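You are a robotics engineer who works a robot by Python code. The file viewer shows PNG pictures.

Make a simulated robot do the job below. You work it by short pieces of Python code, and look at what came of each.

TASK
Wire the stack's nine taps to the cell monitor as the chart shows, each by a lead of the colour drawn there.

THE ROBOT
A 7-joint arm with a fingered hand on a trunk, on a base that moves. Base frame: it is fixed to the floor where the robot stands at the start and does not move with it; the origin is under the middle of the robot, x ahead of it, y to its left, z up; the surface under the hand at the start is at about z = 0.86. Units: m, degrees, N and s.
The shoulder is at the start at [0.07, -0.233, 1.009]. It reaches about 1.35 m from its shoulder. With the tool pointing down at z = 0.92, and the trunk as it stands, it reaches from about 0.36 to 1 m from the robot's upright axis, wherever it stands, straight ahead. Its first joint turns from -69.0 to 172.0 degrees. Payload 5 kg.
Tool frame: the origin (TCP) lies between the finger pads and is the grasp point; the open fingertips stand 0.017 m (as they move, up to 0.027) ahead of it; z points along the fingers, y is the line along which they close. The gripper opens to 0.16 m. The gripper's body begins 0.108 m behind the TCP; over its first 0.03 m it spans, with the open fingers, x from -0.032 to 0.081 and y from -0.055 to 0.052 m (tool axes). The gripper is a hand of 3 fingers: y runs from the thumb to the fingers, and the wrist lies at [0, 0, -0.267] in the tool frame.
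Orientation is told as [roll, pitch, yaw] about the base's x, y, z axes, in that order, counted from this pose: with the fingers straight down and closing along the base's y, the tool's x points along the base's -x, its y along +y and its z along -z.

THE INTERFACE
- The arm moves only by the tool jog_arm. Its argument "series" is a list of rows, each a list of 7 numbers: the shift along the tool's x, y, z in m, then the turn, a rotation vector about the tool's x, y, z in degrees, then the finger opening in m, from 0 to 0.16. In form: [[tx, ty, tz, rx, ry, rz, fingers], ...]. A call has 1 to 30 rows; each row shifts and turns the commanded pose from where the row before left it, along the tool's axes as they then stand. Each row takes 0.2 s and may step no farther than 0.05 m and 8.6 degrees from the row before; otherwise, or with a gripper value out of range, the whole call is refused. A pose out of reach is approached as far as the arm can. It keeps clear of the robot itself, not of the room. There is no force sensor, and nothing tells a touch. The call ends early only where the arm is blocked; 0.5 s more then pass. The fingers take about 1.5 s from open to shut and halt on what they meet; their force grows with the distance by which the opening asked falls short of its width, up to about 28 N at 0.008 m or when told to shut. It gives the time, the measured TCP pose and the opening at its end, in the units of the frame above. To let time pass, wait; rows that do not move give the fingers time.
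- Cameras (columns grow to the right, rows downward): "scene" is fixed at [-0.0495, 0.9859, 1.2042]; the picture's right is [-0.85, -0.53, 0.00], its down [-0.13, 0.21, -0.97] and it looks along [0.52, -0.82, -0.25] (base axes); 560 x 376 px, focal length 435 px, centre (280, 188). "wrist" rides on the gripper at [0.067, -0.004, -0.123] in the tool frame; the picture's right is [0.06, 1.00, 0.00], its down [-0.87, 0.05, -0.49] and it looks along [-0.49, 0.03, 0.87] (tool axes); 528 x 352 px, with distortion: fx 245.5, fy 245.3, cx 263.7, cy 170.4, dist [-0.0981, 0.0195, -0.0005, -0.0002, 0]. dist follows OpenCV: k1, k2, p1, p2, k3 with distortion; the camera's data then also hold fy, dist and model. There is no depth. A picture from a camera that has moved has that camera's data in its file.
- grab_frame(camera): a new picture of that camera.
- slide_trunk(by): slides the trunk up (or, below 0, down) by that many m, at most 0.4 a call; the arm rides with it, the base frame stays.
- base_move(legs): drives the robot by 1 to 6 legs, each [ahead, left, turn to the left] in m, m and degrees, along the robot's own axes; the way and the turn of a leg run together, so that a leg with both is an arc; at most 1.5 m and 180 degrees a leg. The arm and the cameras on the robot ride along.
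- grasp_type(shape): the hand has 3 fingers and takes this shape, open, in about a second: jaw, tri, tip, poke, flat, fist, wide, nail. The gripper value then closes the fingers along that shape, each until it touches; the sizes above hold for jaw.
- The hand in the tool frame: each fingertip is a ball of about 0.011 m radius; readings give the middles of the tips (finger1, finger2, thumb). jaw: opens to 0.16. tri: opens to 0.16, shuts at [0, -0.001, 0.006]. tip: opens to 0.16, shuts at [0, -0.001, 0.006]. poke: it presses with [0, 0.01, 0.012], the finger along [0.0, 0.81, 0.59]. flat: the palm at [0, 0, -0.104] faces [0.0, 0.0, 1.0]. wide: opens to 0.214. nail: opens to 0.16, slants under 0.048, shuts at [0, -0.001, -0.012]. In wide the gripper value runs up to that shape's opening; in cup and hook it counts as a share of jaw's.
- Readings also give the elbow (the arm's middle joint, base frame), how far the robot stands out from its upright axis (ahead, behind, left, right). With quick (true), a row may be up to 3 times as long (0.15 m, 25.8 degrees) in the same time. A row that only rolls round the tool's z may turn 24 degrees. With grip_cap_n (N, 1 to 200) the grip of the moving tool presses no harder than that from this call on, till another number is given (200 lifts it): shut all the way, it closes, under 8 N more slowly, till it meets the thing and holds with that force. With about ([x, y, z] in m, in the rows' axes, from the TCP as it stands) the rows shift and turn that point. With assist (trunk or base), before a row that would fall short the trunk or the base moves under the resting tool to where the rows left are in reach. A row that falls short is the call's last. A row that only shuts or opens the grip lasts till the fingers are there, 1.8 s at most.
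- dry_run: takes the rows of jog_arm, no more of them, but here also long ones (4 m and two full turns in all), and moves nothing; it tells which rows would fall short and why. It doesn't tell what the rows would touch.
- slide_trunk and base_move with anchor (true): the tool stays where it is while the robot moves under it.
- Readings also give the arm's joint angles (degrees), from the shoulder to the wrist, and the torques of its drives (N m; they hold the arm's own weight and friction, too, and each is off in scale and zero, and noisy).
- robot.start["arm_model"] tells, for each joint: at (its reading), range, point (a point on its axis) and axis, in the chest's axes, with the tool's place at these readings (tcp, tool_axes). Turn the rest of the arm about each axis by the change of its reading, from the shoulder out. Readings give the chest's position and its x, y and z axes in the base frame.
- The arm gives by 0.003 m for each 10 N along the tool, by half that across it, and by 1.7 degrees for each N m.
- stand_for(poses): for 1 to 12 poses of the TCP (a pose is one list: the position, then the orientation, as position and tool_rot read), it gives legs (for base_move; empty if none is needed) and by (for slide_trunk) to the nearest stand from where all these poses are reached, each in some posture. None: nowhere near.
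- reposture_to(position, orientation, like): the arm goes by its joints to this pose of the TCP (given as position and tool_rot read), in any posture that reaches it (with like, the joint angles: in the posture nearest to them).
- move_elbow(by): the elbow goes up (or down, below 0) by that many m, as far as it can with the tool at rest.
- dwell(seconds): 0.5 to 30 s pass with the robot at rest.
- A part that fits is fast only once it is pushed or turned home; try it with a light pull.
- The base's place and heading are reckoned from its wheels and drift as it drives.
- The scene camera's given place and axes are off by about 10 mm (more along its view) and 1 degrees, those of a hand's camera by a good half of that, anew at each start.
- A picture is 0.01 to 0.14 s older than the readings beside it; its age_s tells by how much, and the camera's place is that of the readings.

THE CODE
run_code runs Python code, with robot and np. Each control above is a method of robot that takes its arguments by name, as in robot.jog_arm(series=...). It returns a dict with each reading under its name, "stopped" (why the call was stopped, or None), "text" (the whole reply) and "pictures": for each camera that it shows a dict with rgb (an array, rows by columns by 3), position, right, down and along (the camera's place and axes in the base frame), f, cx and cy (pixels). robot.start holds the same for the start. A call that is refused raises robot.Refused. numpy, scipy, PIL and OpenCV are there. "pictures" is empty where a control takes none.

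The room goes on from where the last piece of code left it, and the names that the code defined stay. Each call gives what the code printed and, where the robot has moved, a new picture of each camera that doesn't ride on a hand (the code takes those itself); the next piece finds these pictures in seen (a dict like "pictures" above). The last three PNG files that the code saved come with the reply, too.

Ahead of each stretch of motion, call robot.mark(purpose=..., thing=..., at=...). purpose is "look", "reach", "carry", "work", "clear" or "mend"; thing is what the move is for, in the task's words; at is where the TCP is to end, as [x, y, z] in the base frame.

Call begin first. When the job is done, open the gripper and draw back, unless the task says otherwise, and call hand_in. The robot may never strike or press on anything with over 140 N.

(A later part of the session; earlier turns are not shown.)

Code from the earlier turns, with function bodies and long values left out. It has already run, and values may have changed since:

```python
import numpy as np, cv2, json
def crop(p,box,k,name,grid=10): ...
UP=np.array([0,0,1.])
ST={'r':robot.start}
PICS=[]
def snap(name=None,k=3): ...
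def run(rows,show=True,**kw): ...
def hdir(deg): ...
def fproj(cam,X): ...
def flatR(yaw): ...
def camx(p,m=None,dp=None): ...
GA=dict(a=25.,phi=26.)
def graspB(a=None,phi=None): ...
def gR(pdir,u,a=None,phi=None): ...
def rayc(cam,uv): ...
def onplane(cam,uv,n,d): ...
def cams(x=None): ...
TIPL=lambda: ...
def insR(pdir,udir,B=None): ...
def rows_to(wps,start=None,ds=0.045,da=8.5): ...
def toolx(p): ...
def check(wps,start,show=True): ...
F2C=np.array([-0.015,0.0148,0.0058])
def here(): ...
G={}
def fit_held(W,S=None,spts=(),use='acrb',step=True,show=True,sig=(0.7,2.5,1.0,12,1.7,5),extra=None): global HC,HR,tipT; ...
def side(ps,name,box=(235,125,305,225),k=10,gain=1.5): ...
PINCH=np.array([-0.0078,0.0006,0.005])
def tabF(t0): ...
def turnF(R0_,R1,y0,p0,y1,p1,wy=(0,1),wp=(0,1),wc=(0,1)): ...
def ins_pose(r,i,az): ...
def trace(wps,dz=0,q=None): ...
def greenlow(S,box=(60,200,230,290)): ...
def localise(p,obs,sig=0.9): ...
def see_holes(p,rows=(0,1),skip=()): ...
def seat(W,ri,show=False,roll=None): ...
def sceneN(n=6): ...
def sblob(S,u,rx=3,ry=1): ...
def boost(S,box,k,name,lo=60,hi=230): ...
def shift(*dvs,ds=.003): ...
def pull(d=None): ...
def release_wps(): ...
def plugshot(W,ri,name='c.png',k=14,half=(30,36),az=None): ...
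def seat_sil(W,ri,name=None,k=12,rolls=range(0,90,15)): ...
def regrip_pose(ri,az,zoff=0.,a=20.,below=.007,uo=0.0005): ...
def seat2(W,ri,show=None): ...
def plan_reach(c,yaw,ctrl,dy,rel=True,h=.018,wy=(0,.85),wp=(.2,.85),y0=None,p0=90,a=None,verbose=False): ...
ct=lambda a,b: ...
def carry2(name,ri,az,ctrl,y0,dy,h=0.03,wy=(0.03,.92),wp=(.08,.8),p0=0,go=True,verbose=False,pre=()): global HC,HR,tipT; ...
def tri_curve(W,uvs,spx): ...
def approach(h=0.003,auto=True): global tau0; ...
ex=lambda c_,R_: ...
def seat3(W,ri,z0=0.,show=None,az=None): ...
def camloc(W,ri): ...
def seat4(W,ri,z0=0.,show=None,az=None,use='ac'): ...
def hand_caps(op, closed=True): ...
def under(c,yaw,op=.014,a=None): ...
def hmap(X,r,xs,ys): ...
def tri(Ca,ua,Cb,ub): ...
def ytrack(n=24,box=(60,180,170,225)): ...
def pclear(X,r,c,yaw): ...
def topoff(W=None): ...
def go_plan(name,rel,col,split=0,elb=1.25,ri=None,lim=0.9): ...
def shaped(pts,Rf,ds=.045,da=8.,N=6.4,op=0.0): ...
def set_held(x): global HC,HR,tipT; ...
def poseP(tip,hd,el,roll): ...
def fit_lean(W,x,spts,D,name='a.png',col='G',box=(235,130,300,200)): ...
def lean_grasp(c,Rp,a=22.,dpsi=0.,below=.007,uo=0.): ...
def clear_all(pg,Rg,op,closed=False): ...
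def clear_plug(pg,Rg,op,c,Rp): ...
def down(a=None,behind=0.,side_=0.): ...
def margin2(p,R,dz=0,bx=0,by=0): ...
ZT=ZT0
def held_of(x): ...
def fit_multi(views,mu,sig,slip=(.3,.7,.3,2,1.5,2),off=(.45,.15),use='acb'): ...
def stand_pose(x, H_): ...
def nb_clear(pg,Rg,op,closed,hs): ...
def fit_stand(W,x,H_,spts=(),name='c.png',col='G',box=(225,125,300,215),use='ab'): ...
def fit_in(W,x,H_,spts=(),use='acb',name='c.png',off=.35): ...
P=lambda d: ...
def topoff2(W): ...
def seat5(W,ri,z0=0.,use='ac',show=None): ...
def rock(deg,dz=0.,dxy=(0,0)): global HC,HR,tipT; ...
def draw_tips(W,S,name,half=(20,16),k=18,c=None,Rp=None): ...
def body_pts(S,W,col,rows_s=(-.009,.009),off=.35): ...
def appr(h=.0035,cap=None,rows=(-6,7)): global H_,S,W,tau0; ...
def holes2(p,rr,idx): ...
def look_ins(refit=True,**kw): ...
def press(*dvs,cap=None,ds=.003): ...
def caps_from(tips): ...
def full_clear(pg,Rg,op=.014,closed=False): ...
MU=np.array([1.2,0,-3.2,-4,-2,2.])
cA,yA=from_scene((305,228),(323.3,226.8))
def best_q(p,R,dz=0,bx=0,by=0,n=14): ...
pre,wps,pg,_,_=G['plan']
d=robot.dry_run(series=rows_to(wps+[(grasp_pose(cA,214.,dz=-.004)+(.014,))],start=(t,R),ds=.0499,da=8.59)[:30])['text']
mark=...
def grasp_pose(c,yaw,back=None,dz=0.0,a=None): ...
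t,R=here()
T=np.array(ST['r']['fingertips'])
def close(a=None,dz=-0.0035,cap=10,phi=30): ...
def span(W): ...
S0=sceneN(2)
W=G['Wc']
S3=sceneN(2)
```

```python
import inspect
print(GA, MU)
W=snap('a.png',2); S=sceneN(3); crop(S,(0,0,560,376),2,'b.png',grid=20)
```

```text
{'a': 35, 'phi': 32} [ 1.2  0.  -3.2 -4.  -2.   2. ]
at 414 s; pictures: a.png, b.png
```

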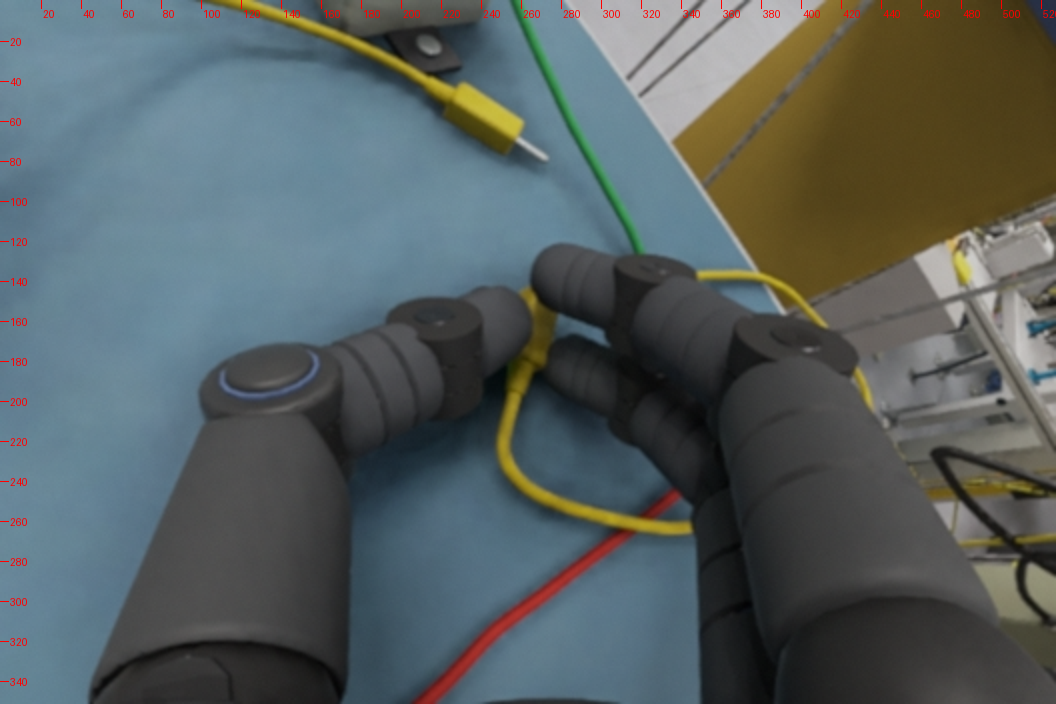

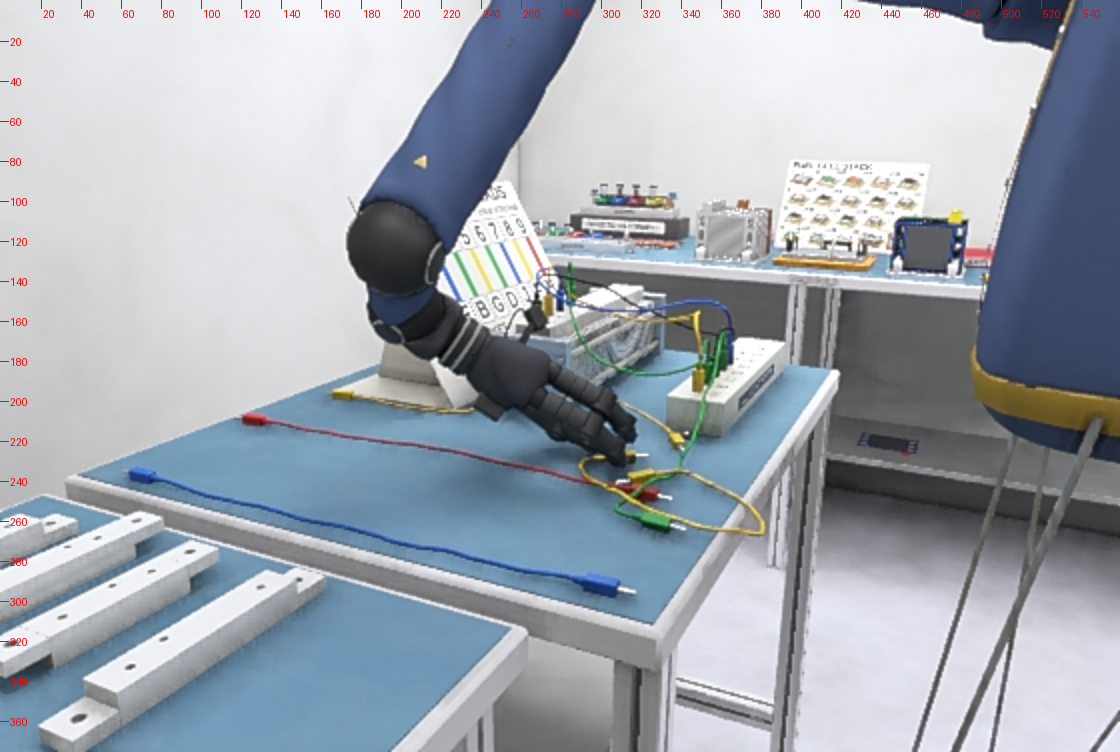

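```python
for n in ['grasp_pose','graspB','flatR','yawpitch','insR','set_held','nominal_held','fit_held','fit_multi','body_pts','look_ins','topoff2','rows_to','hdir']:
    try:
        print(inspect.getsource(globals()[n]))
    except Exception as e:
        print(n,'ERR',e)
print(PINCH,TIPL())
print(ST['r']['joint angles'],ST['r']['position'])
```

```text
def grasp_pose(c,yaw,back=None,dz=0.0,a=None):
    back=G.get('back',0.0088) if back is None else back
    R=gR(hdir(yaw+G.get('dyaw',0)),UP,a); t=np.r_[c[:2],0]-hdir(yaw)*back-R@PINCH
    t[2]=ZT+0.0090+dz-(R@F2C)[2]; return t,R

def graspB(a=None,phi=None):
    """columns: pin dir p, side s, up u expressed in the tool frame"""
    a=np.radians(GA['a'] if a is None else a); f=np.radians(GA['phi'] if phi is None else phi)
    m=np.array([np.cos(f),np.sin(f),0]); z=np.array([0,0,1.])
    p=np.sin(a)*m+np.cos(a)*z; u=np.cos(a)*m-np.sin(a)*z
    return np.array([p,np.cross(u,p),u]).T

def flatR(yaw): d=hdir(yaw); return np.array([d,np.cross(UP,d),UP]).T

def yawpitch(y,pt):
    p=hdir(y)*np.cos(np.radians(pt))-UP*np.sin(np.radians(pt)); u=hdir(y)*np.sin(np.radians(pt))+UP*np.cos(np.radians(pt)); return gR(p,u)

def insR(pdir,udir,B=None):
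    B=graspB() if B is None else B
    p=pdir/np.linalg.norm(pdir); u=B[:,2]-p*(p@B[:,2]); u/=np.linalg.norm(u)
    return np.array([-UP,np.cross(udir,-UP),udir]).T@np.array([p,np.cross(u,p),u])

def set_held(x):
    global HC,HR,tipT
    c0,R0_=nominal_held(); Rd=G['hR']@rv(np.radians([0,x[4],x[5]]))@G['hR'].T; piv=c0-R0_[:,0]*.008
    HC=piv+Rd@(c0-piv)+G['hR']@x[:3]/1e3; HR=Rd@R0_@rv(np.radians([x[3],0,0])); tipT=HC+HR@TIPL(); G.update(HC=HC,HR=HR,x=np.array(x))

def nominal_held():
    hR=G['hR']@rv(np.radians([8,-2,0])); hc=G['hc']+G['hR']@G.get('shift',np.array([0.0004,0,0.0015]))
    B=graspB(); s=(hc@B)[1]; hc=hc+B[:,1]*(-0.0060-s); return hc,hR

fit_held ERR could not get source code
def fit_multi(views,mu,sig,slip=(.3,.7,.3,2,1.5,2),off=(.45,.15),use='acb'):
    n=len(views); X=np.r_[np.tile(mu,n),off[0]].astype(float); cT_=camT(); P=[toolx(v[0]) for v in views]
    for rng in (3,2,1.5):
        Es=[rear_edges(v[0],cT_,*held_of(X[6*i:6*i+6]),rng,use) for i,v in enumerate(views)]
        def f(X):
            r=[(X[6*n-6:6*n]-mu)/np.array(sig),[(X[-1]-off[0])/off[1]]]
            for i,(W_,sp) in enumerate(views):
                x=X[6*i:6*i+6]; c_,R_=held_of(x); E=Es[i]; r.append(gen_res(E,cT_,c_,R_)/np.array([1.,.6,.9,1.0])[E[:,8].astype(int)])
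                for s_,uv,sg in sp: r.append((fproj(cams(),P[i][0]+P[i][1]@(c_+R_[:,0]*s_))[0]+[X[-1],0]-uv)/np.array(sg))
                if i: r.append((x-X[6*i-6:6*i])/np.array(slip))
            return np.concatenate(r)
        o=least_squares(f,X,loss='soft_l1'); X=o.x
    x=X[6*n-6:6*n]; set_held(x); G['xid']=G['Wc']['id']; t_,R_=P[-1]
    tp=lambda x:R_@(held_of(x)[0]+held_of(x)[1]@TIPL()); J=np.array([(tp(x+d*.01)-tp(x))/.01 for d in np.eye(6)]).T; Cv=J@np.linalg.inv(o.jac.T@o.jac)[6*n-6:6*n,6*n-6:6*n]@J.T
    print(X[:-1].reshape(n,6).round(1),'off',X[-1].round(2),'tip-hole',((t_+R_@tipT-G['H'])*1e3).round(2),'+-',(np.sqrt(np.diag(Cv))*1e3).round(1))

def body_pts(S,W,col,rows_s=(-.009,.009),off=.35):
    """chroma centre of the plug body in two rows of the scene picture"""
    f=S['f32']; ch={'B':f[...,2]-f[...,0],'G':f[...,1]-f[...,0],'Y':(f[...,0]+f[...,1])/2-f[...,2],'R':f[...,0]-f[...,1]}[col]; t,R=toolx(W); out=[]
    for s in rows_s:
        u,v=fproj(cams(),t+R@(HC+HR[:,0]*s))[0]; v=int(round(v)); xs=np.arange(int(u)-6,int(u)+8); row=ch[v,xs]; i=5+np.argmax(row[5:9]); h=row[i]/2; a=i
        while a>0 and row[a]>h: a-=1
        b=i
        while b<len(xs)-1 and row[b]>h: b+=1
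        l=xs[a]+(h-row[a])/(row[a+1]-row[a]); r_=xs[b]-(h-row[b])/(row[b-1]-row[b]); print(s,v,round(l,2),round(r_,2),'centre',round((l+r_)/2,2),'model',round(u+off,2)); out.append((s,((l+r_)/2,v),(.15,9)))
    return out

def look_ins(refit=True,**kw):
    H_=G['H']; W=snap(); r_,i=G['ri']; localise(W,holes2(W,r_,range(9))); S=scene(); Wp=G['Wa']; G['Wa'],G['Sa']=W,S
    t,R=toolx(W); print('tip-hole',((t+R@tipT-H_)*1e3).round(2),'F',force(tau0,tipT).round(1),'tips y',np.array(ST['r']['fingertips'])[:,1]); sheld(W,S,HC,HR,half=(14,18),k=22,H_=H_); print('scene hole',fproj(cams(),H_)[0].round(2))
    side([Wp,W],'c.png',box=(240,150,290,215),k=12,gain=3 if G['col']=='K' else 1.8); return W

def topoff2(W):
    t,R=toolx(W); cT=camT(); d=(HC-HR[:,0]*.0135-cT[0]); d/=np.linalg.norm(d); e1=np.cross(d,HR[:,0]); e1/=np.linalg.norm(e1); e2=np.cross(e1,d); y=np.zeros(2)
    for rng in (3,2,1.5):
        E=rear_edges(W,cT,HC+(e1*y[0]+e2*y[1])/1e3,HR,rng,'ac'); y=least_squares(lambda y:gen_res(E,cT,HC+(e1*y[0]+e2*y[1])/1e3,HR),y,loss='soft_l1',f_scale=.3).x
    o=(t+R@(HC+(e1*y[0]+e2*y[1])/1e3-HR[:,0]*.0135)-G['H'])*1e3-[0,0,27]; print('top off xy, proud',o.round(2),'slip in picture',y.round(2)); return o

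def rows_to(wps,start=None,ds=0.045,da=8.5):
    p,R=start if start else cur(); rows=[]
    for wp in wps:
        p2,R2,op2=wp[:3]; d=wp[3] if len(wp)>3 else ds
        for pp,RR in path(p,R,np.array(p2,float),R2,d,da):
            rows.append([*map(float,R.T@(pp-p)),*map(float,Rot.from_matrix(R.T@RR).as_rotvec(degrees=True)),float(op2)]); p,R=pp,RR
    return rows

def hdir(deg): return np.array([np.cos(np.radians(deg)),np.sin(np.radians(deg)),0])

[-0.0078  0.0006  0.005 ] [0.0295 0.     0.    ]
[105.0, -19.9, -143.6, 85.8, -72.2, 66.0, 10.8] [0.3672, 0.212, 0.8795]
at 414 s; pictures: none, as the robot has not moved
```

```python
print(span(W))
t,R=here()
mark('carry','yellow lead',t+[0.005,0,.06])
r=run(rows_to([(t+[0,0,.007],R,0.0,.007),(t+[0,0,.02],R,0.0,.013),(t+[0.005,0,.06],R,0.0,.02)],start=(t,R)),grip_cap_n=10)
W1=snap('a.png',2); print(span(W1),np.ravel(r['fingertips']))
side([G['Wc'],W1],'c.png',box=(240,125,295,205),k=10,gain=1.8)
S=sceneN(3); crop(S,(270,170,390,280),8,'b.png')
```

```text
([265.74, 273.47], 7.73)
t 416.0 stop None p [0.3694, 0.2136, 0.9351] rot [35.5, 45.0, 82.2] op 0.007 q [110.2, -19.1, -141.3, 88.8, -74.0, 68.2, 9.7]
([262.94, 271.97], 9.03) [ 0.0148  0.0107  0.0055 -0.0145  0.0136  0.0054  0.     -0.0121  0.0039]
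at 416 s; pictures: scene, a.png, c.png, b.png
```

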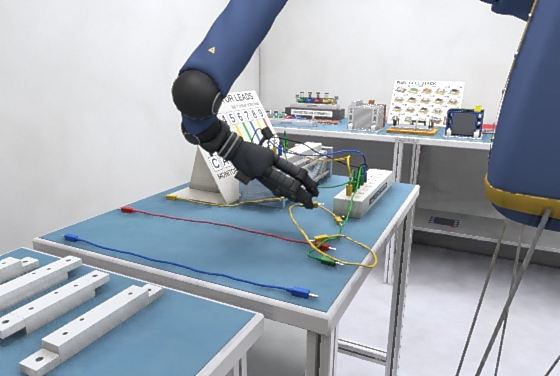

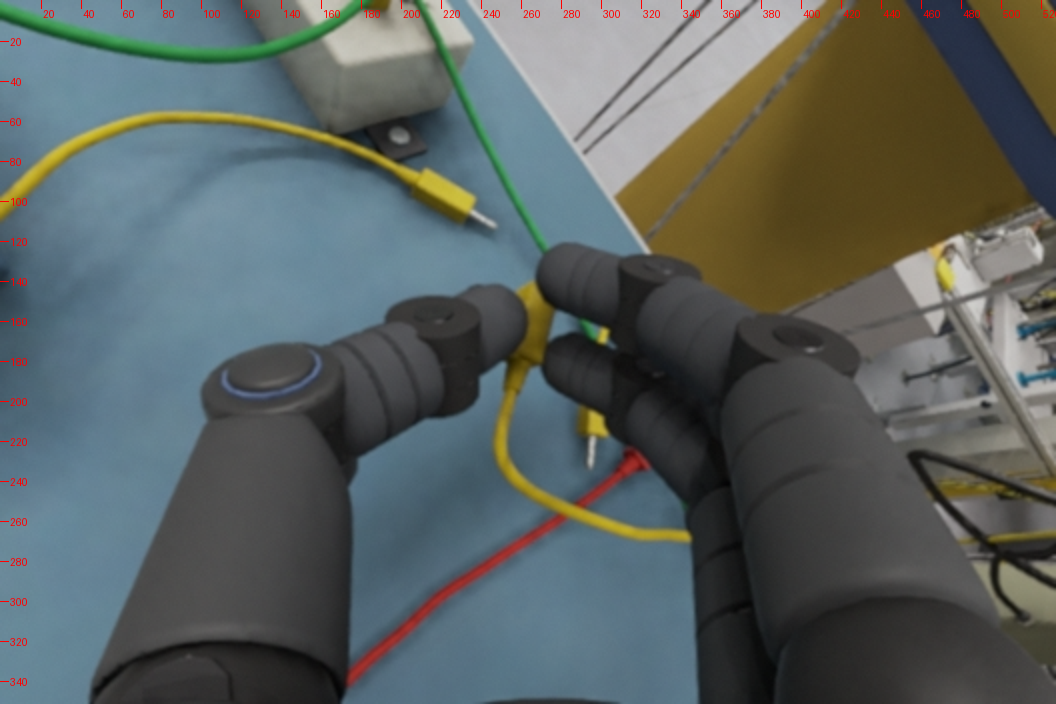

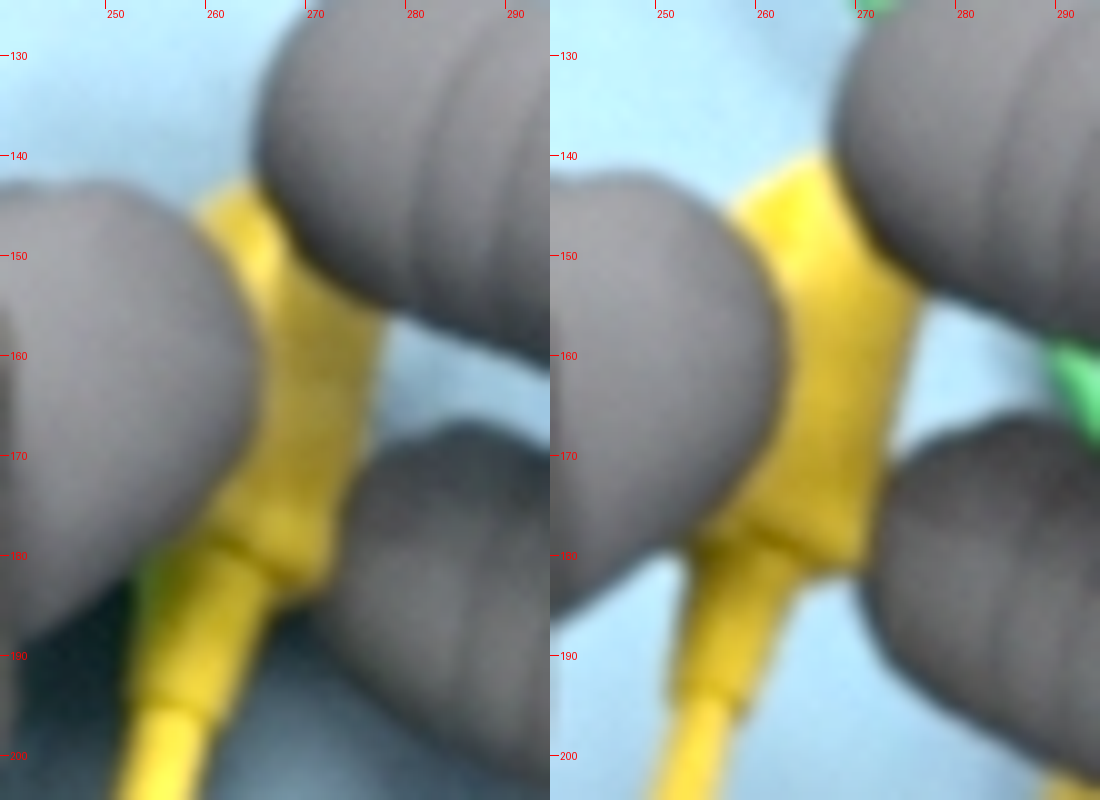

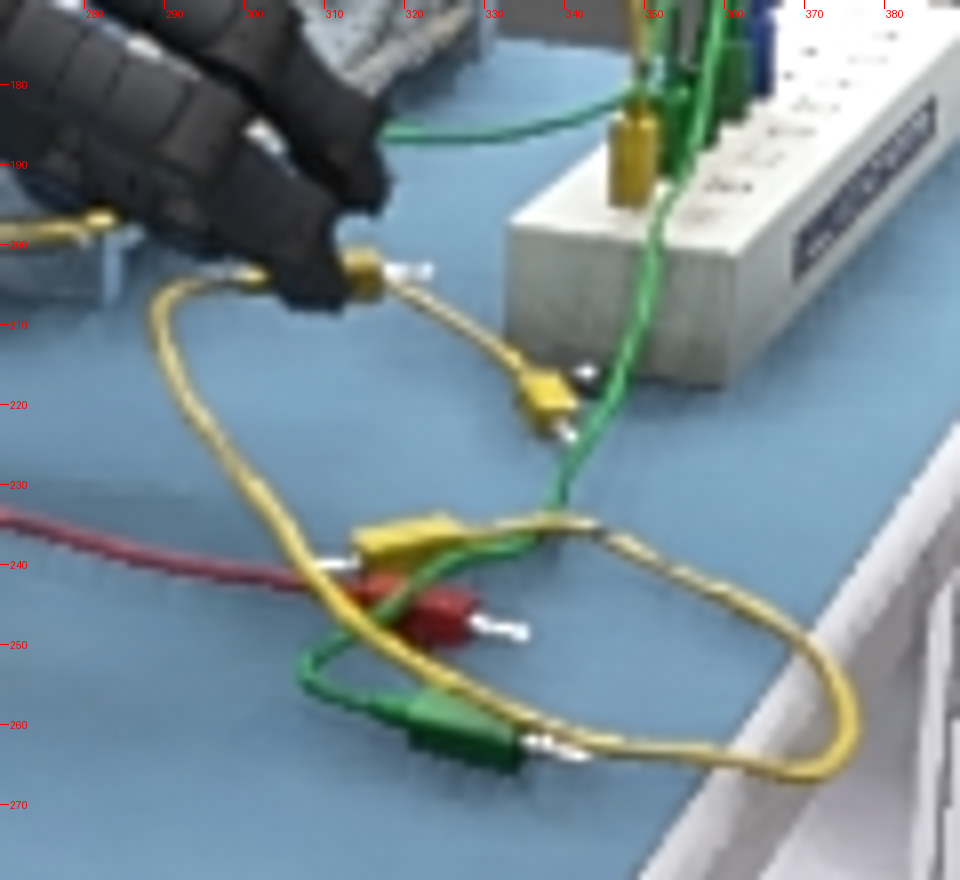

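```python
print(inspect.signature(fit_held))
G['col']='Y'
set_held(MU); G['xid']=G['Wc']['id']
fit_held(W1,use='cr',mu=MU,sig=np.array([1.5,1,1.5,6,4,4]),step=False)
HC,HR=G['HC'],G['HR']; print(G['x'])
t,R=here(); az=-55
Rh=insR(HR[:,0],hdir(az))
pts=[t,[.362,.222,1.05],[.348,.212,1.2],[.365,.2,1.3],[.40,.187,1.335]]
wps=shaped(pts,turnF(R,Rh,224,0,305,90,wy=(.1,.85),wp=(.05,.8),wc=(0,.9)),ds=.049)
check(wps,(t,R)); rows=rows_to(wps,start=(t,R),ds=.0499,da=8.59); print(len(rows)); print(robot.dry_run(series=rows[:30])['text'].split('\n')[0]); trace(wps)
```

```text
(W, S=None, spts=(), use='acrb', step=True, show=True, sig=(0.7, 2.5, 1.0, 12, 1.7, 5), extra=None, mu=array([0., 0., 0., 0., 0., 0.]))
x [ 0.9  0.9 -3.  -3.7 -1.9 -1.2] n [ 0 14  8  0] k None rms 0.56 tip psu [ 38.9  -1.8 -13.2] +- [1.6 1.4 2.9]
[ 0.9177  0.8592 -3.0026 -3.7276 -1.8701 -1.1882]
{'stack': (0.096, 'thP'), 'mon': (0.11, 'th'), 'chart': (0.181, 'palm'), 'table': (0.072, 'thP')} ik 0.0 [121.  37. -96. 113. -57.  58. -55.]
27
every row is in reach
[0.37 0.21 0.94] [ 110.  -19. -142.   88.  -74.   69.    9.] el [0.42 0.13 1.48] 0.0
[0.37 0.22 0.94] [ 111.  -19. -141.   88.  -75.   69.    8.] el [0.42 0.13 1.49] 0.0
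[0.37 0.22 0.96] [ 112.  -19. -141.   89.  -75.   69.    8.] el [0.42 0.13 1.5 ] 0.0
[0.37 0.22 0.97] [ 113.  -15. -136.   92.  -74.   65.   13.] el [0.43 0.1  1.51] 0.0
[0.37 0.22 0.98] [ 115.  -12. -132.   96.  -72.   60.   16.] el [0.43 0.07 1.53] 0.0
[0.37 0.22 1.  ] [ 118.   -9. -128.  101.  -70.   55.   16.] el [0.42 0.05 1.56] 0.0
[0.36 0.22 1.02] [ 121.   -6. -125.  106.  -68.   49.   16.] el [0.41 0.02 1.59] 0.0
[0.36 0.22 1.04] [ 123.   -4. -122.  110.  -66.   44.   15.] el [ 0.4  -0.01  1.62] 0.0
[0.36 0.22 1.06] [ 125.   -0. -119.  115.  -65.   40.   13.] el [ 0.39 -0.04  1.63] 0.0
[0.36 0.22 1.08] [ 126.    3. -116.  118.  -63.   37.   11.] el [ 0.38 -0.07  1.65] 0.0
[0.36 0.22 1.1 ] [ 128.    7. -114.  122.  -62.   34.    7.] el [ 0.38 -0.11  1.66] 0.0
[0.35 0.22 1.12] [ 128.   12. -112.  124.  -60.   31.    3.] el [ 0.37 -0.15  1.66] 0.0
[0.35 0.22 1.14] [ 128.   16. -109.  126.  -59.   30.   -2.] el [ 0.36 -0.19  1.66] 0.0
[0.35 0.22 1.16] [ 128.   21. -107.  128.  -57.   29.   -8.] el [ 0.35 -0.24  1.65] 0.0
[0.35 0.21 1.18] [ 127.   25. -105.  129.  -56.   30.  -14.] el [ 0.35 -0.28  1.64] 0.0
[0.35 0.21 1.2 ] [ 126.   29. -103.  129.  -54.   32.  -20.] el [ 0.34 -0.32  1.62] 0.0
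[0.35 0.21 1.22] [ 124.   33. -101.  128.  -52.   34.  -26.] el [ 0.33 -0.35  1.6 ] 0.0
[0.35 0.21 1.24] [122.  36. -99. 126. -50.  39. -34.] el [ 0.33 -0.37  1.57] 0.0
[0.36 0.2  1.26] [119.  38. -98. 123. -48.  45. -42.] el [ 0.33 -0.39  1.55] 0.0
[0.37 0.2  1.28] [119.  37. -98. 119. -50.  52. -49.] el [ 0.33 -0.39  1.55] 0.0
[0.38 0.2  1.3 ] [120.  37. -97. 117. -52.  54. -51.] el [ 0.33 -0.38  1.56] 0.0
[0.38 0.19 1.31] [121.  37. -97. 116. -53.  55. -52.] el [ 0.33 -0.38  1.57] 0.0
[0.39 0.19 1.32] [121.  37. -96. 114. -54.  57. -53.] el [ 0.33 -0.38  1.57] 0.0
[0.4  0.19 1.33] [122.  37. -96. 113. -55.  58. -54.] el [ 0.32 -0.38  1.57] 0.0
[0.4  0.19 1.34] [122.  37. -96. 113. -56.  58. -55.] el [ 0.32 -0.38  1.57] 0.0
at 416 s; pictures: scene, c.png
```

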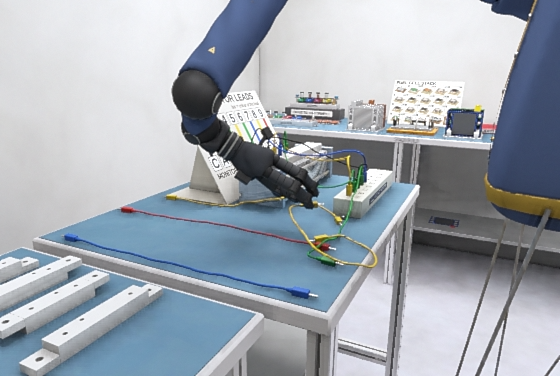

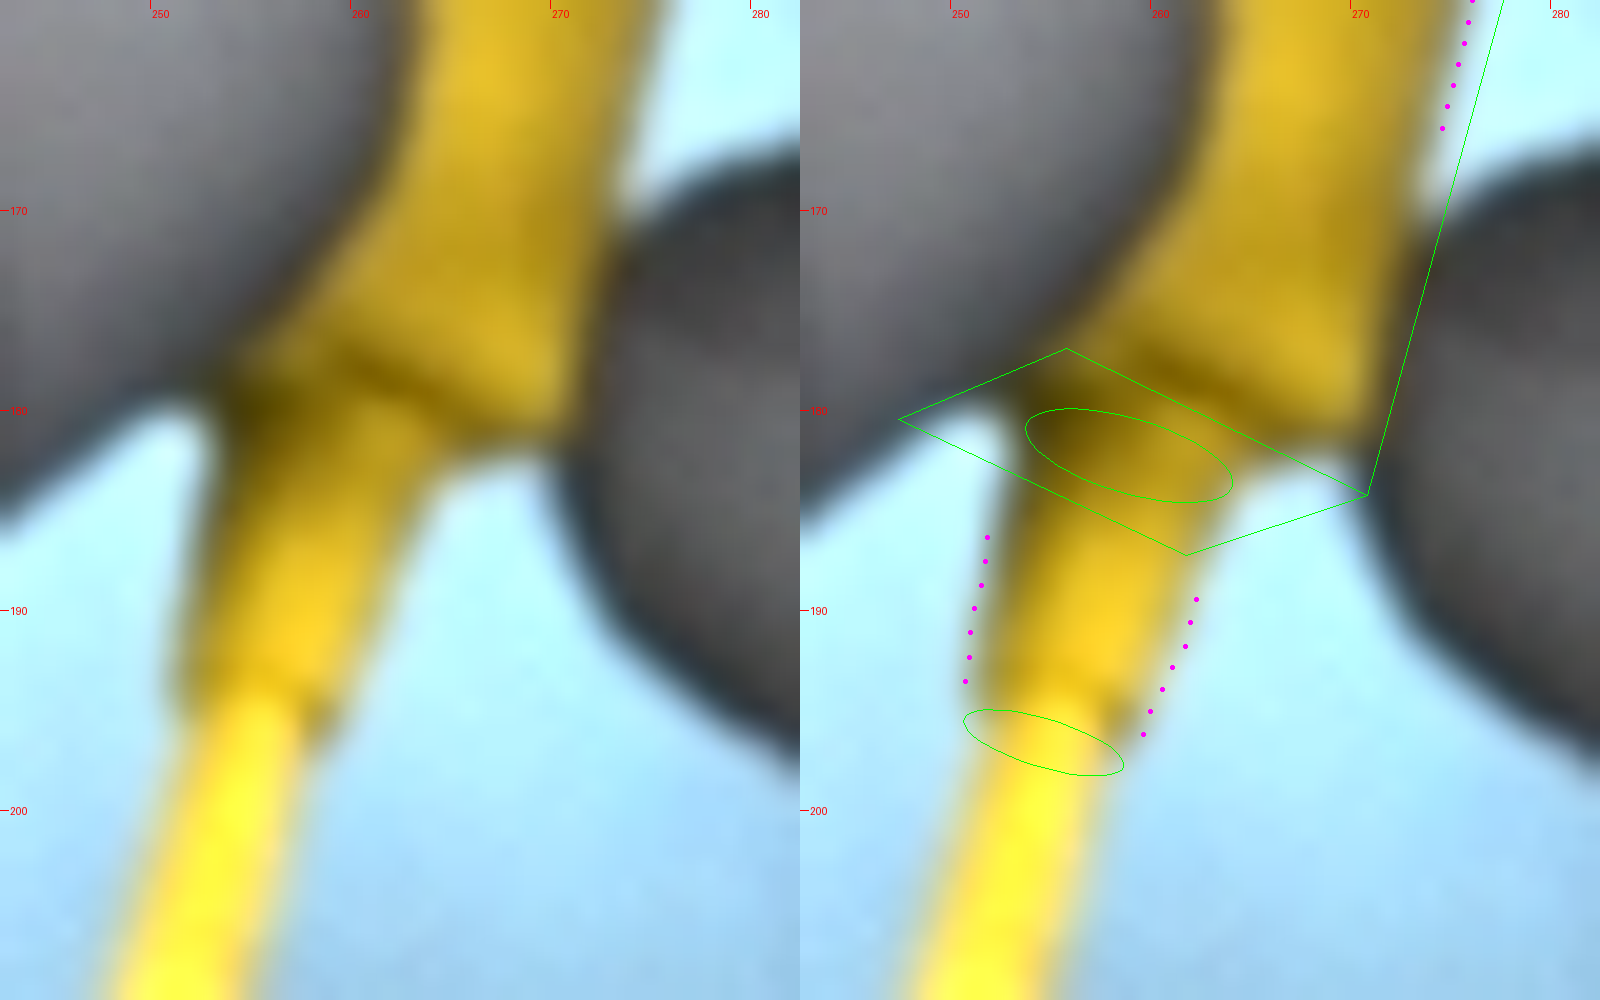

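```python
mark('carry','yellow lead',pts[-1])
r=run(rows)
W2=snap('a.png',2); print(span(W2),np.ravel(r['fingertips']))
S=sceneN(3); crop(S,(200,0,420,290),4,'b.png',grid=20)
side([W1,W2],'c.png',box=(240,125,295,205),k=10,gain=1.5)
```

```text
t 422.5 stop None p [0.396, 0.1872, 1.3342] rot [-16.7, -36.0, 160.6] op 0.0036 q [132.5, 35.1, -111.2, 114.3, -38.2, 60.7, -47.7]
([264.23, 270.52], 6.29) [ 0.0153  0.01    0.0046 -0.0148  0.0136  0.0074  0.     -0.0121  0.0039]
at 424 s; pictures: scene, a.png, b.png, c.png
```

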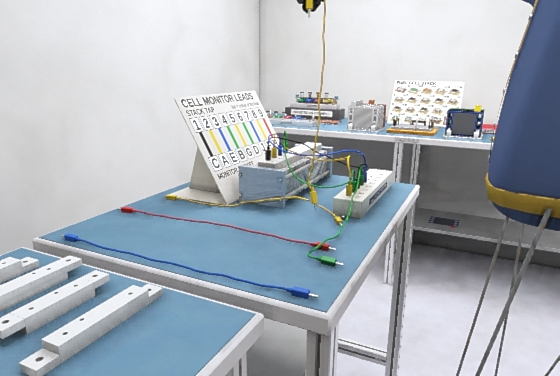

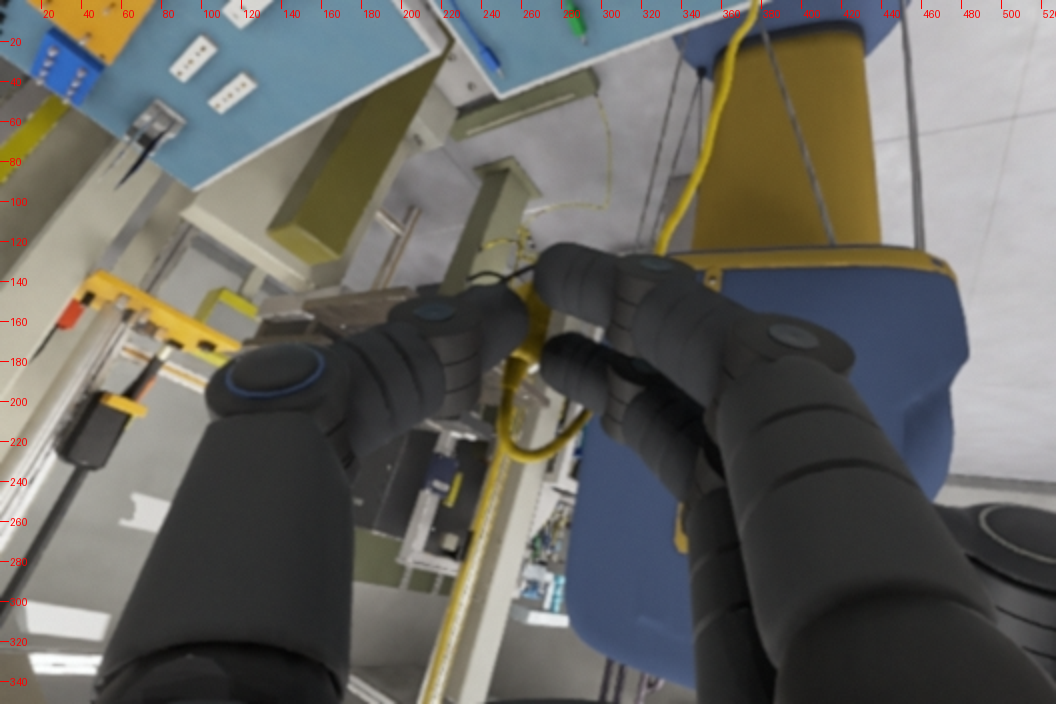

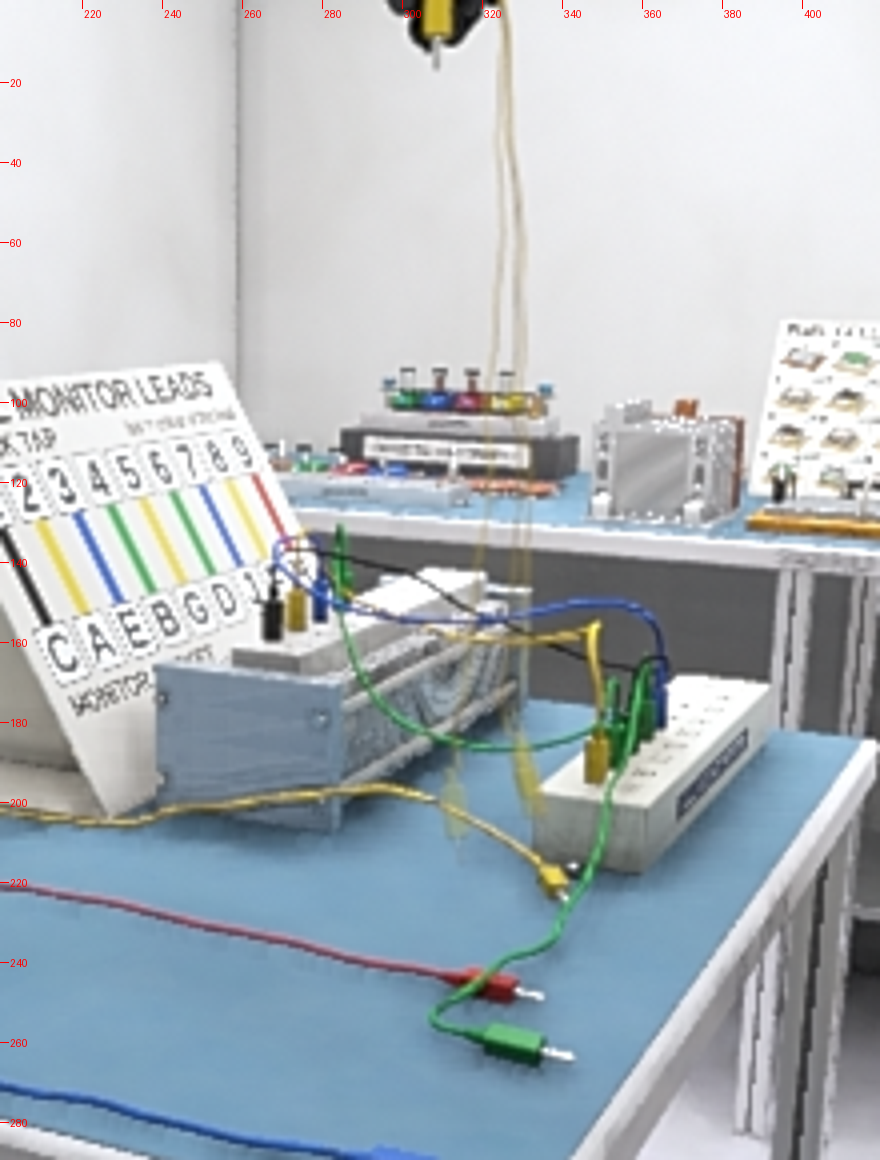

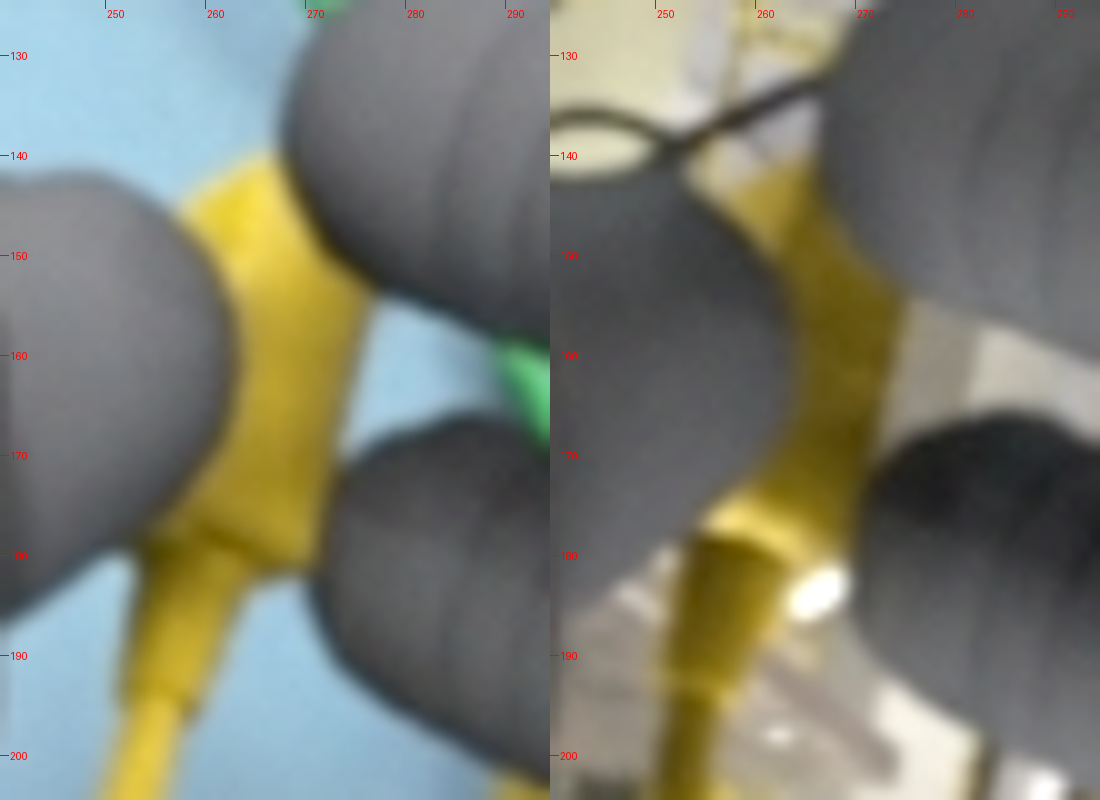

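```python
G['dyaw']=0
for c_,yw in [((.38,.21),95),((.38,.18),90),((.38,.18),80),((.40,.20),85),((.35,.21),95),((.35,.24),95),((.31,.20),100),((.28,.20),105),((.41,.19),100),((.41,.19),75)]:
    pg_,Rg_=grasp_pose(np.r_[c_,ZT+.0057],yw,a=32); print(c_,yw,full_clear(pg_,Rg_),best_q(pg_,Rg_,n=4))
```

```text
(0.38, 0.21) 95 {'stack': 52, 'mon': -5, 'chart': 178, 'plugs': 2} (20, [47, 50, -71, 124, -42, 3, 110])
(0.38, 0.18) 90 {'stack': 48, 'mon': -13, 'chart': 182, 'plugs': -23} (18, [45, 55, -70, 126, -39, 1, 111])
(0.38, 0.18) 80 {'stack': 53, 'mon': -5, 'chart': 189, 'plugs': -30} (13, [40, 56, -68, 131, -33, -10, 114])
(0.4, 0.2) 85 {'stack': 37, 'mon': -5, 'chart': 164, 'plugs': -3} (18, [50, 53, -78, 126, -32, -4, 115])
(0.35, 0.21) 95 {'stack': 80, 'mon': -5, 'chart': 207, 'plugs': -14} (17, [52, 52, -79, 127, -36, 1, 111])
(0.35, 0.24) 95 {'stack': 81, 'mon': 11, 'chart': 210, 'plugs': -3} (17, [46, 48, -72, 127, -42, -2, 111])
(0.31, 0.2) 100 {'stack': 109, 'mon': -5, 'chart': 243, 'plugs': -22} (15, [52, 54, -80, 129, -38, 4, 108])
(0.28, 0.2) 105 {'stack': 118, 'mon': -4, 'chart': 271, 'plugs': -8} (14, [52, 53, -81, 130, -40, 6, 106])
(0.41, 0.19) 100 {'stack': 14, 'mon': 4, 'chart': 147, 'plugs': 29} (26, [56, 51, -79, 118, -41, 12, 107])
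(0.41, 0.19) 75 {'stack': 32, 'mon': -5, 'chart': 163, 'plugs': -12} (14, [39, 53, -66, 130, -33, -14, 116])
at 424 s; pictures: none, as the robot has not moved
```

```python
for yw in (80,90,100,110,120,135,150,165,180,195):
    print('yaw',yw,' x:',[.27,.30,.33,.36,.39,.42,.45])
    for y_ in (.27,.245,.22,.195,.17):
        print(y_,[min(full_clear(*grasp_pose(np.r_[x_,y_,ZT+.0057],yw,a=32)).values()) for x_ in (.27,.30,.33,.36,.39,.42,.45)])
```

```text
yaw 80  x: [0.27, 0.3, 0.33, 0.36, 0.39, 0.42, 0.45]
0.27 [55, 40, 18, 4, 2, 15, 23]
0.245 [38, 28, 12, -5, -6, 8, 15]
0.22 [27, 20, 7, -7, -4, 2, 11]
0.195 [25, 13, -10, -25, -16, -3, -5]
0.17 [13, 10, -18, -19, -32, -17, -15]
yaw 90  x: [0.27, 0.3, 0.33, 0.36, 0.39, 0.42, 0.45]
0.27 [37, 15, 1, 1, 15, 31, 6]
0.245 [29, 10, -5, -5, 10, 22, -7]
0.22 [22, 7, -7, -7, -3, 11, -9]
0.195 [17, -4, -22, -22, -8, 5, -6]
0.17 [17, -8, -25, -32, -20, -7, -21]
yaw 100  x: [0.27, 0.3, 0.33, 0.36, 0.39, 0.42, 0.45]
0.27 [14, 2, 3, 18, 30, 3, -16]
0.245 [8, -6, -5, 12, 17, 3, -18]
0.22 [11, -3, -8, -3, 4, 2, -28]
0.195 [6, -17, -25, -16, -6, 5, -25]
0.17 [0, -21, -25, -22, -21, -1, -22]
yaw 110  x: [0.27, 0.3, 0.33, 0.36, 0.39, 0.42, 0.45]
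0.27 [5, 8, 22, 25, 1, -17, -28]
0.245 [-5, -3, 14, 15, 4, -16, -38]
0.22 [-5, -5, -2, 0, 6, -19, -39]
0.195 [-10, -25, -20, -8, 2, -16, -37]
0.17 [-15, -22, -28, -25, -14, -13, -37]
yaw 120  x: [0.27, 0.3, 0.33, 0.36, 0.39, 0.42, 0.45]
0.27 [16, 29, 19, 0, -17, -32, -43]
0.245 [1, 17, 17, 3, -16, -32, -51]
0.22 [-4, 1, 0, 5, -15, -32, -51]
0.195 [-18, -17, -6, -7, -14, -31, -44]
0.17 [-26, -33, -25, -23, -12, -31, -48]
yaw 135  x: [0.27, 0.3, 0.33, 0.36, 0.39, 0.42, 0.45]
0.27 [23, 7, -4, -22, -42, -31, -18]
0.245 [25, 8, -7, -26, -50, -37, -31]
0.22 [11, 9, -5, -23, -49, -47, -39]
0.195 [-4, -4, -3, -18, -41, -39, -57]
0.17 [-28, -22, -23, -18, -44, -42, -57]
yaw 150  x: [0.27, 0.3, 0.33, 0.36, 0.39, 0.42, 0.45]
0.27 [12, 9, 7, 4, 5, 4, -19]
0.245 [4, -3, -13, -20, -10, -12, -16]
0.22 [4, -7, -30, -44, -25, -25, -19]
0.195 [5, -7, -34, -50, -38, -37, -40]
0.17 [-10, -14, -31, -51, -45, -55, -57]
yaw 165  x: [0.27, 0.3, 0.33, 0.36, 0.39, 0.42, 0.45]
0.27 [47, 44, 41, 39, 13, -12, -34]
0.245 [28, 25, 23, 21, 10, -17, -44]
0.22 [12, 10, 8, 5, 2, -15, -41]
0.195 [2, -8, -14, -13, -14, -16, -39]
0.17 [-5, -23, -38, -27, -34, -37, -41]
yaw 180  x: [0.27, 0.3, 0.33, 0.36, 0.39, 0.42, 0.45]
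0.27 [99, 96, 83, 61, 43, 29, 21]
0.245 [77, 74, 70, 46, 24, 6, -3]
0.22 [55, 52, 49, 35, 10, -13, -28]
0.195 [35, 31, 28, 24, 2, -25, -50]
0.17 [17, 9, 6, -1, -4, -24, -51]
yaw 195  x: [0.27, 0.3, 0.33, 0.36, 0.39, 0.42, 0.45]
0.27 [138, 138, 129, 113, 99, 89, 83]
0.245 [113, 113, 110, 92, 77, 65, 58]
0.22 [88, 88, 86, 73, 56, 41, 33]
0.195 [63, 64, 62, 52, 36, 19, 9]
0.17 [38, 39, 40, 31, 14, -1, -15]
at 424 s; pictures: none, as the robot has not moved
```

```python
print(onplane(cams(),[(338,234),(325,239),(318,246),(308,254),(320,258)],UP,ZT+.002))
try:
    print(tri_curve(camx(W1),[(209,0),(218,20),(232,50),(250,85),(272,124),(295,167)],cams(),[(360,167),(357,185),(352,197),(350,208),(346,218),(340,229),(338,234),(325,239)]))
except Exception as e: print(e)
for c_,yw in [((.26,.15),90),((.25,.15),90),((.25,.12),90),((.25,.17),80),((.26,.17),70),((.33,.22),70),((.33,.22),60),((.34,.2),60),((.32,.2),75)]:
    pg_,Rg_=grasp_pose(np.r_[c_,ZT+.0057],yw,a=32); print(c_,yw,full_clear(pg_,Rg_),best_q(pg_,Rg_,n=4))
```

```text
[[0.2965 0.2016 0.8626]
 [0.307  0.2417 0.8626]
 [0.3022 0.2818 0.8626]
 [0.3003 0.326  0.8626]
 [0.2732 0.3294 0.8626]]
tri_curve() takes 3 positional arguments but 4 were given
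(0.26, 0.15) 90 {'stack': 162, 'mon': 7, 'chart': 302, 'plugs': 24} (6, [44, 64, -81, 138, -29, -5, 107])
(0.25, 0.15) 90 {'stack': 172, 'mon': 8, 'chart': 312, 'plugs': 32} (5, [43, 64, -81, 139, -29, -6, 107])
(0.25, 0.12) 90 {'stack': 174, 'mon': -4, 'chart': 315, 'plugs': 23} (5, [37, 67, -73, 139, -31, -2, 105])
(0.25, 0.17) 80 {'stack': 179, 'mon': 18, 'chart': 317, 'plugs': 50} (2, [39, 63, -81, 142, -21, -18, 108])
(0.26, 0.17) 70 {'stack': 176, 'mon': 16, 'chart': 316, 'plugs': 50} (-8, [34, 62, -82, 144, -13, -28, 107])
(0.33, 0.22) 70 {'stack': 119, 'mon': 18, 'chart': 243, 'plugs': 21} (6, [41, 54, -80, 138, -20, -29, 115])
(0.33, 0.22) 60 {'stack': 125, 'mon': 24, 'chart': 252, 'plugs': 40} (3, [28, 51, -70, 141, -17, -41, 112])
(0.34, 0.2) 60 {'stack': 109, 'mon': 19, 'chart': 243, 'plugs': 21} (3, [29, 53, -70, 141, -17, -38, 113])
(0.32, 0.2) 75 {'stack': 118, 'mon': 10, 'chart': 249, 'plugs': 7} (6, [35, 56, -70, 138, -27, -22, 114])
at 424 s; pictures: none, as the robot has not moved
```

```python
C=camx(W2)
for uv,us in (((378,1),326),((360,50),326),((345,95),325.5)):
    d=np.ravel(rayc(C,np.array(uv,float))); X=C[0]+np.linspace(.08,.45,800)[:,None]*d/np.linalg.norm(d); U=fproj(cams(),X); i=np.abs(U[:,0]-us).argmin(); print(uv,X[i].round(3),U[i].round(1))
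t,R=here(); print(t)
for z in (.90,.91,.92,.93): print(z,onplane(cams(),[(314,214),(336,208),(325,212)],UP,z).round(3).tolist())
crop(seen['scene'],(290,150,360,230),10,'b.png')
```

```text
(378, 1) [0.369 0.136 1.138] [326.   98.2]
(360, 50) [0.365 0.148 1.202] [326.   67.1]
(345, 95) [0.365 0.156 1.253] [325.5  41.2]
[0.3978 0.1872 1.3341]
0.9 [[0.35, 0.212, 0.9], [0.328, 0.148, 0.9], [0.336, 0.187, 0.9]]
0.91 [[0.336, 0.238, 0.91], [0.315, 0.176, 0.91], [0.323, 0.214, 0.91]]
0.92 [[0.323, 0.263, 0.92], [0.303, 0.204, 0.92], [0.31, 0.24, 0.92]]
0.93 [[0.309, 0.289, 0.93], [0.29, 0.232, 0.93], [0.297, 0.267, 0.93]]
at 424 s; pictures: b.png
```

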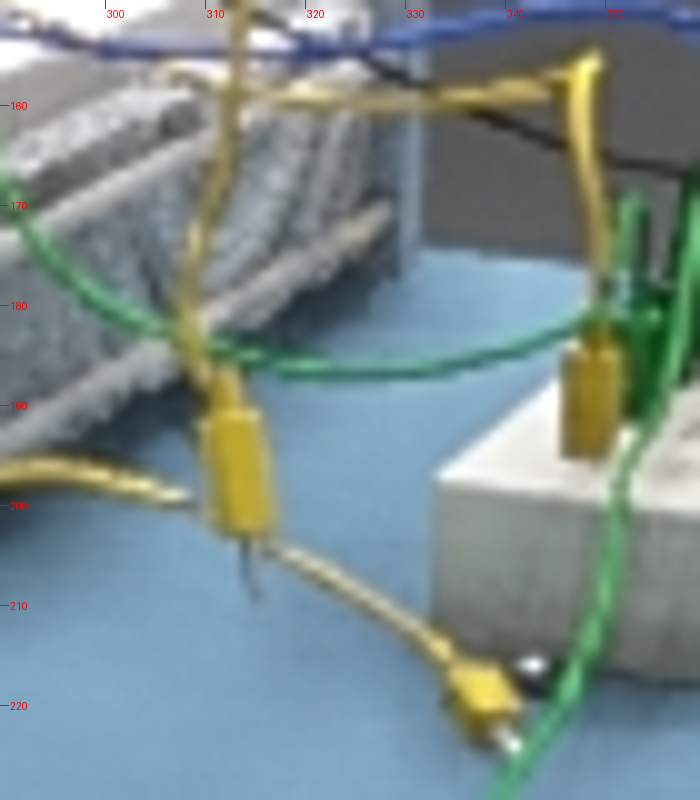

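```python
t,R=here()
pre=shaped([t,[.335,.23,1.338],[.298,.25,1.303]],lambda w:R,ds=.049)
print(len(pre))
W=carry2('yellow lead to socket F',(1,5),-55,lambda a,b:[np.array([.288,.15,1.235]),np.array([.288,.0,1.2]),b+[-.01,.015,.13]],305,+1,p0=90,pre=pre)
if W is not None:
    print(span(W)); S=G['Ss']; crop(S,(280,130,420,280),7,'a.png')
```

```text
10
{'stack': (0.064, 'cam'), 'mon': (0.041, 'f1'), 'chart': (0.214, 'cam'), 'table': (0.086, 'f1')} ik 0.0 [ 102.   63. -113.  116.  -71.   38. -101.]
25 every row is in reach
t 432.9 stop None p [0.3763, -0.133, 0.9732] rot [-16.6, -35.9, 160.5] op 0.001 q [110.7, 61.3, -124.6, 116.9, -63.9, 39.6, -99.7]
[ 0.0152  0.0056  0.0045 -0.0147  0.0086  0.0049  0.     -0.0092  0.0023] [0.2042, -0.553, 1.4135]
holes [(1, 5), (1, 6), (1, 7), (1, 8)] dp [-0.15  1.18 -1.17  0.02  0.    0.01] res 0.7
scene tip [367.83 168.11] root [368.22 162.43]
([267.68, 273.91], 6.23)
at 433 s; pictures: scene, b.png, c.png, a.png
```

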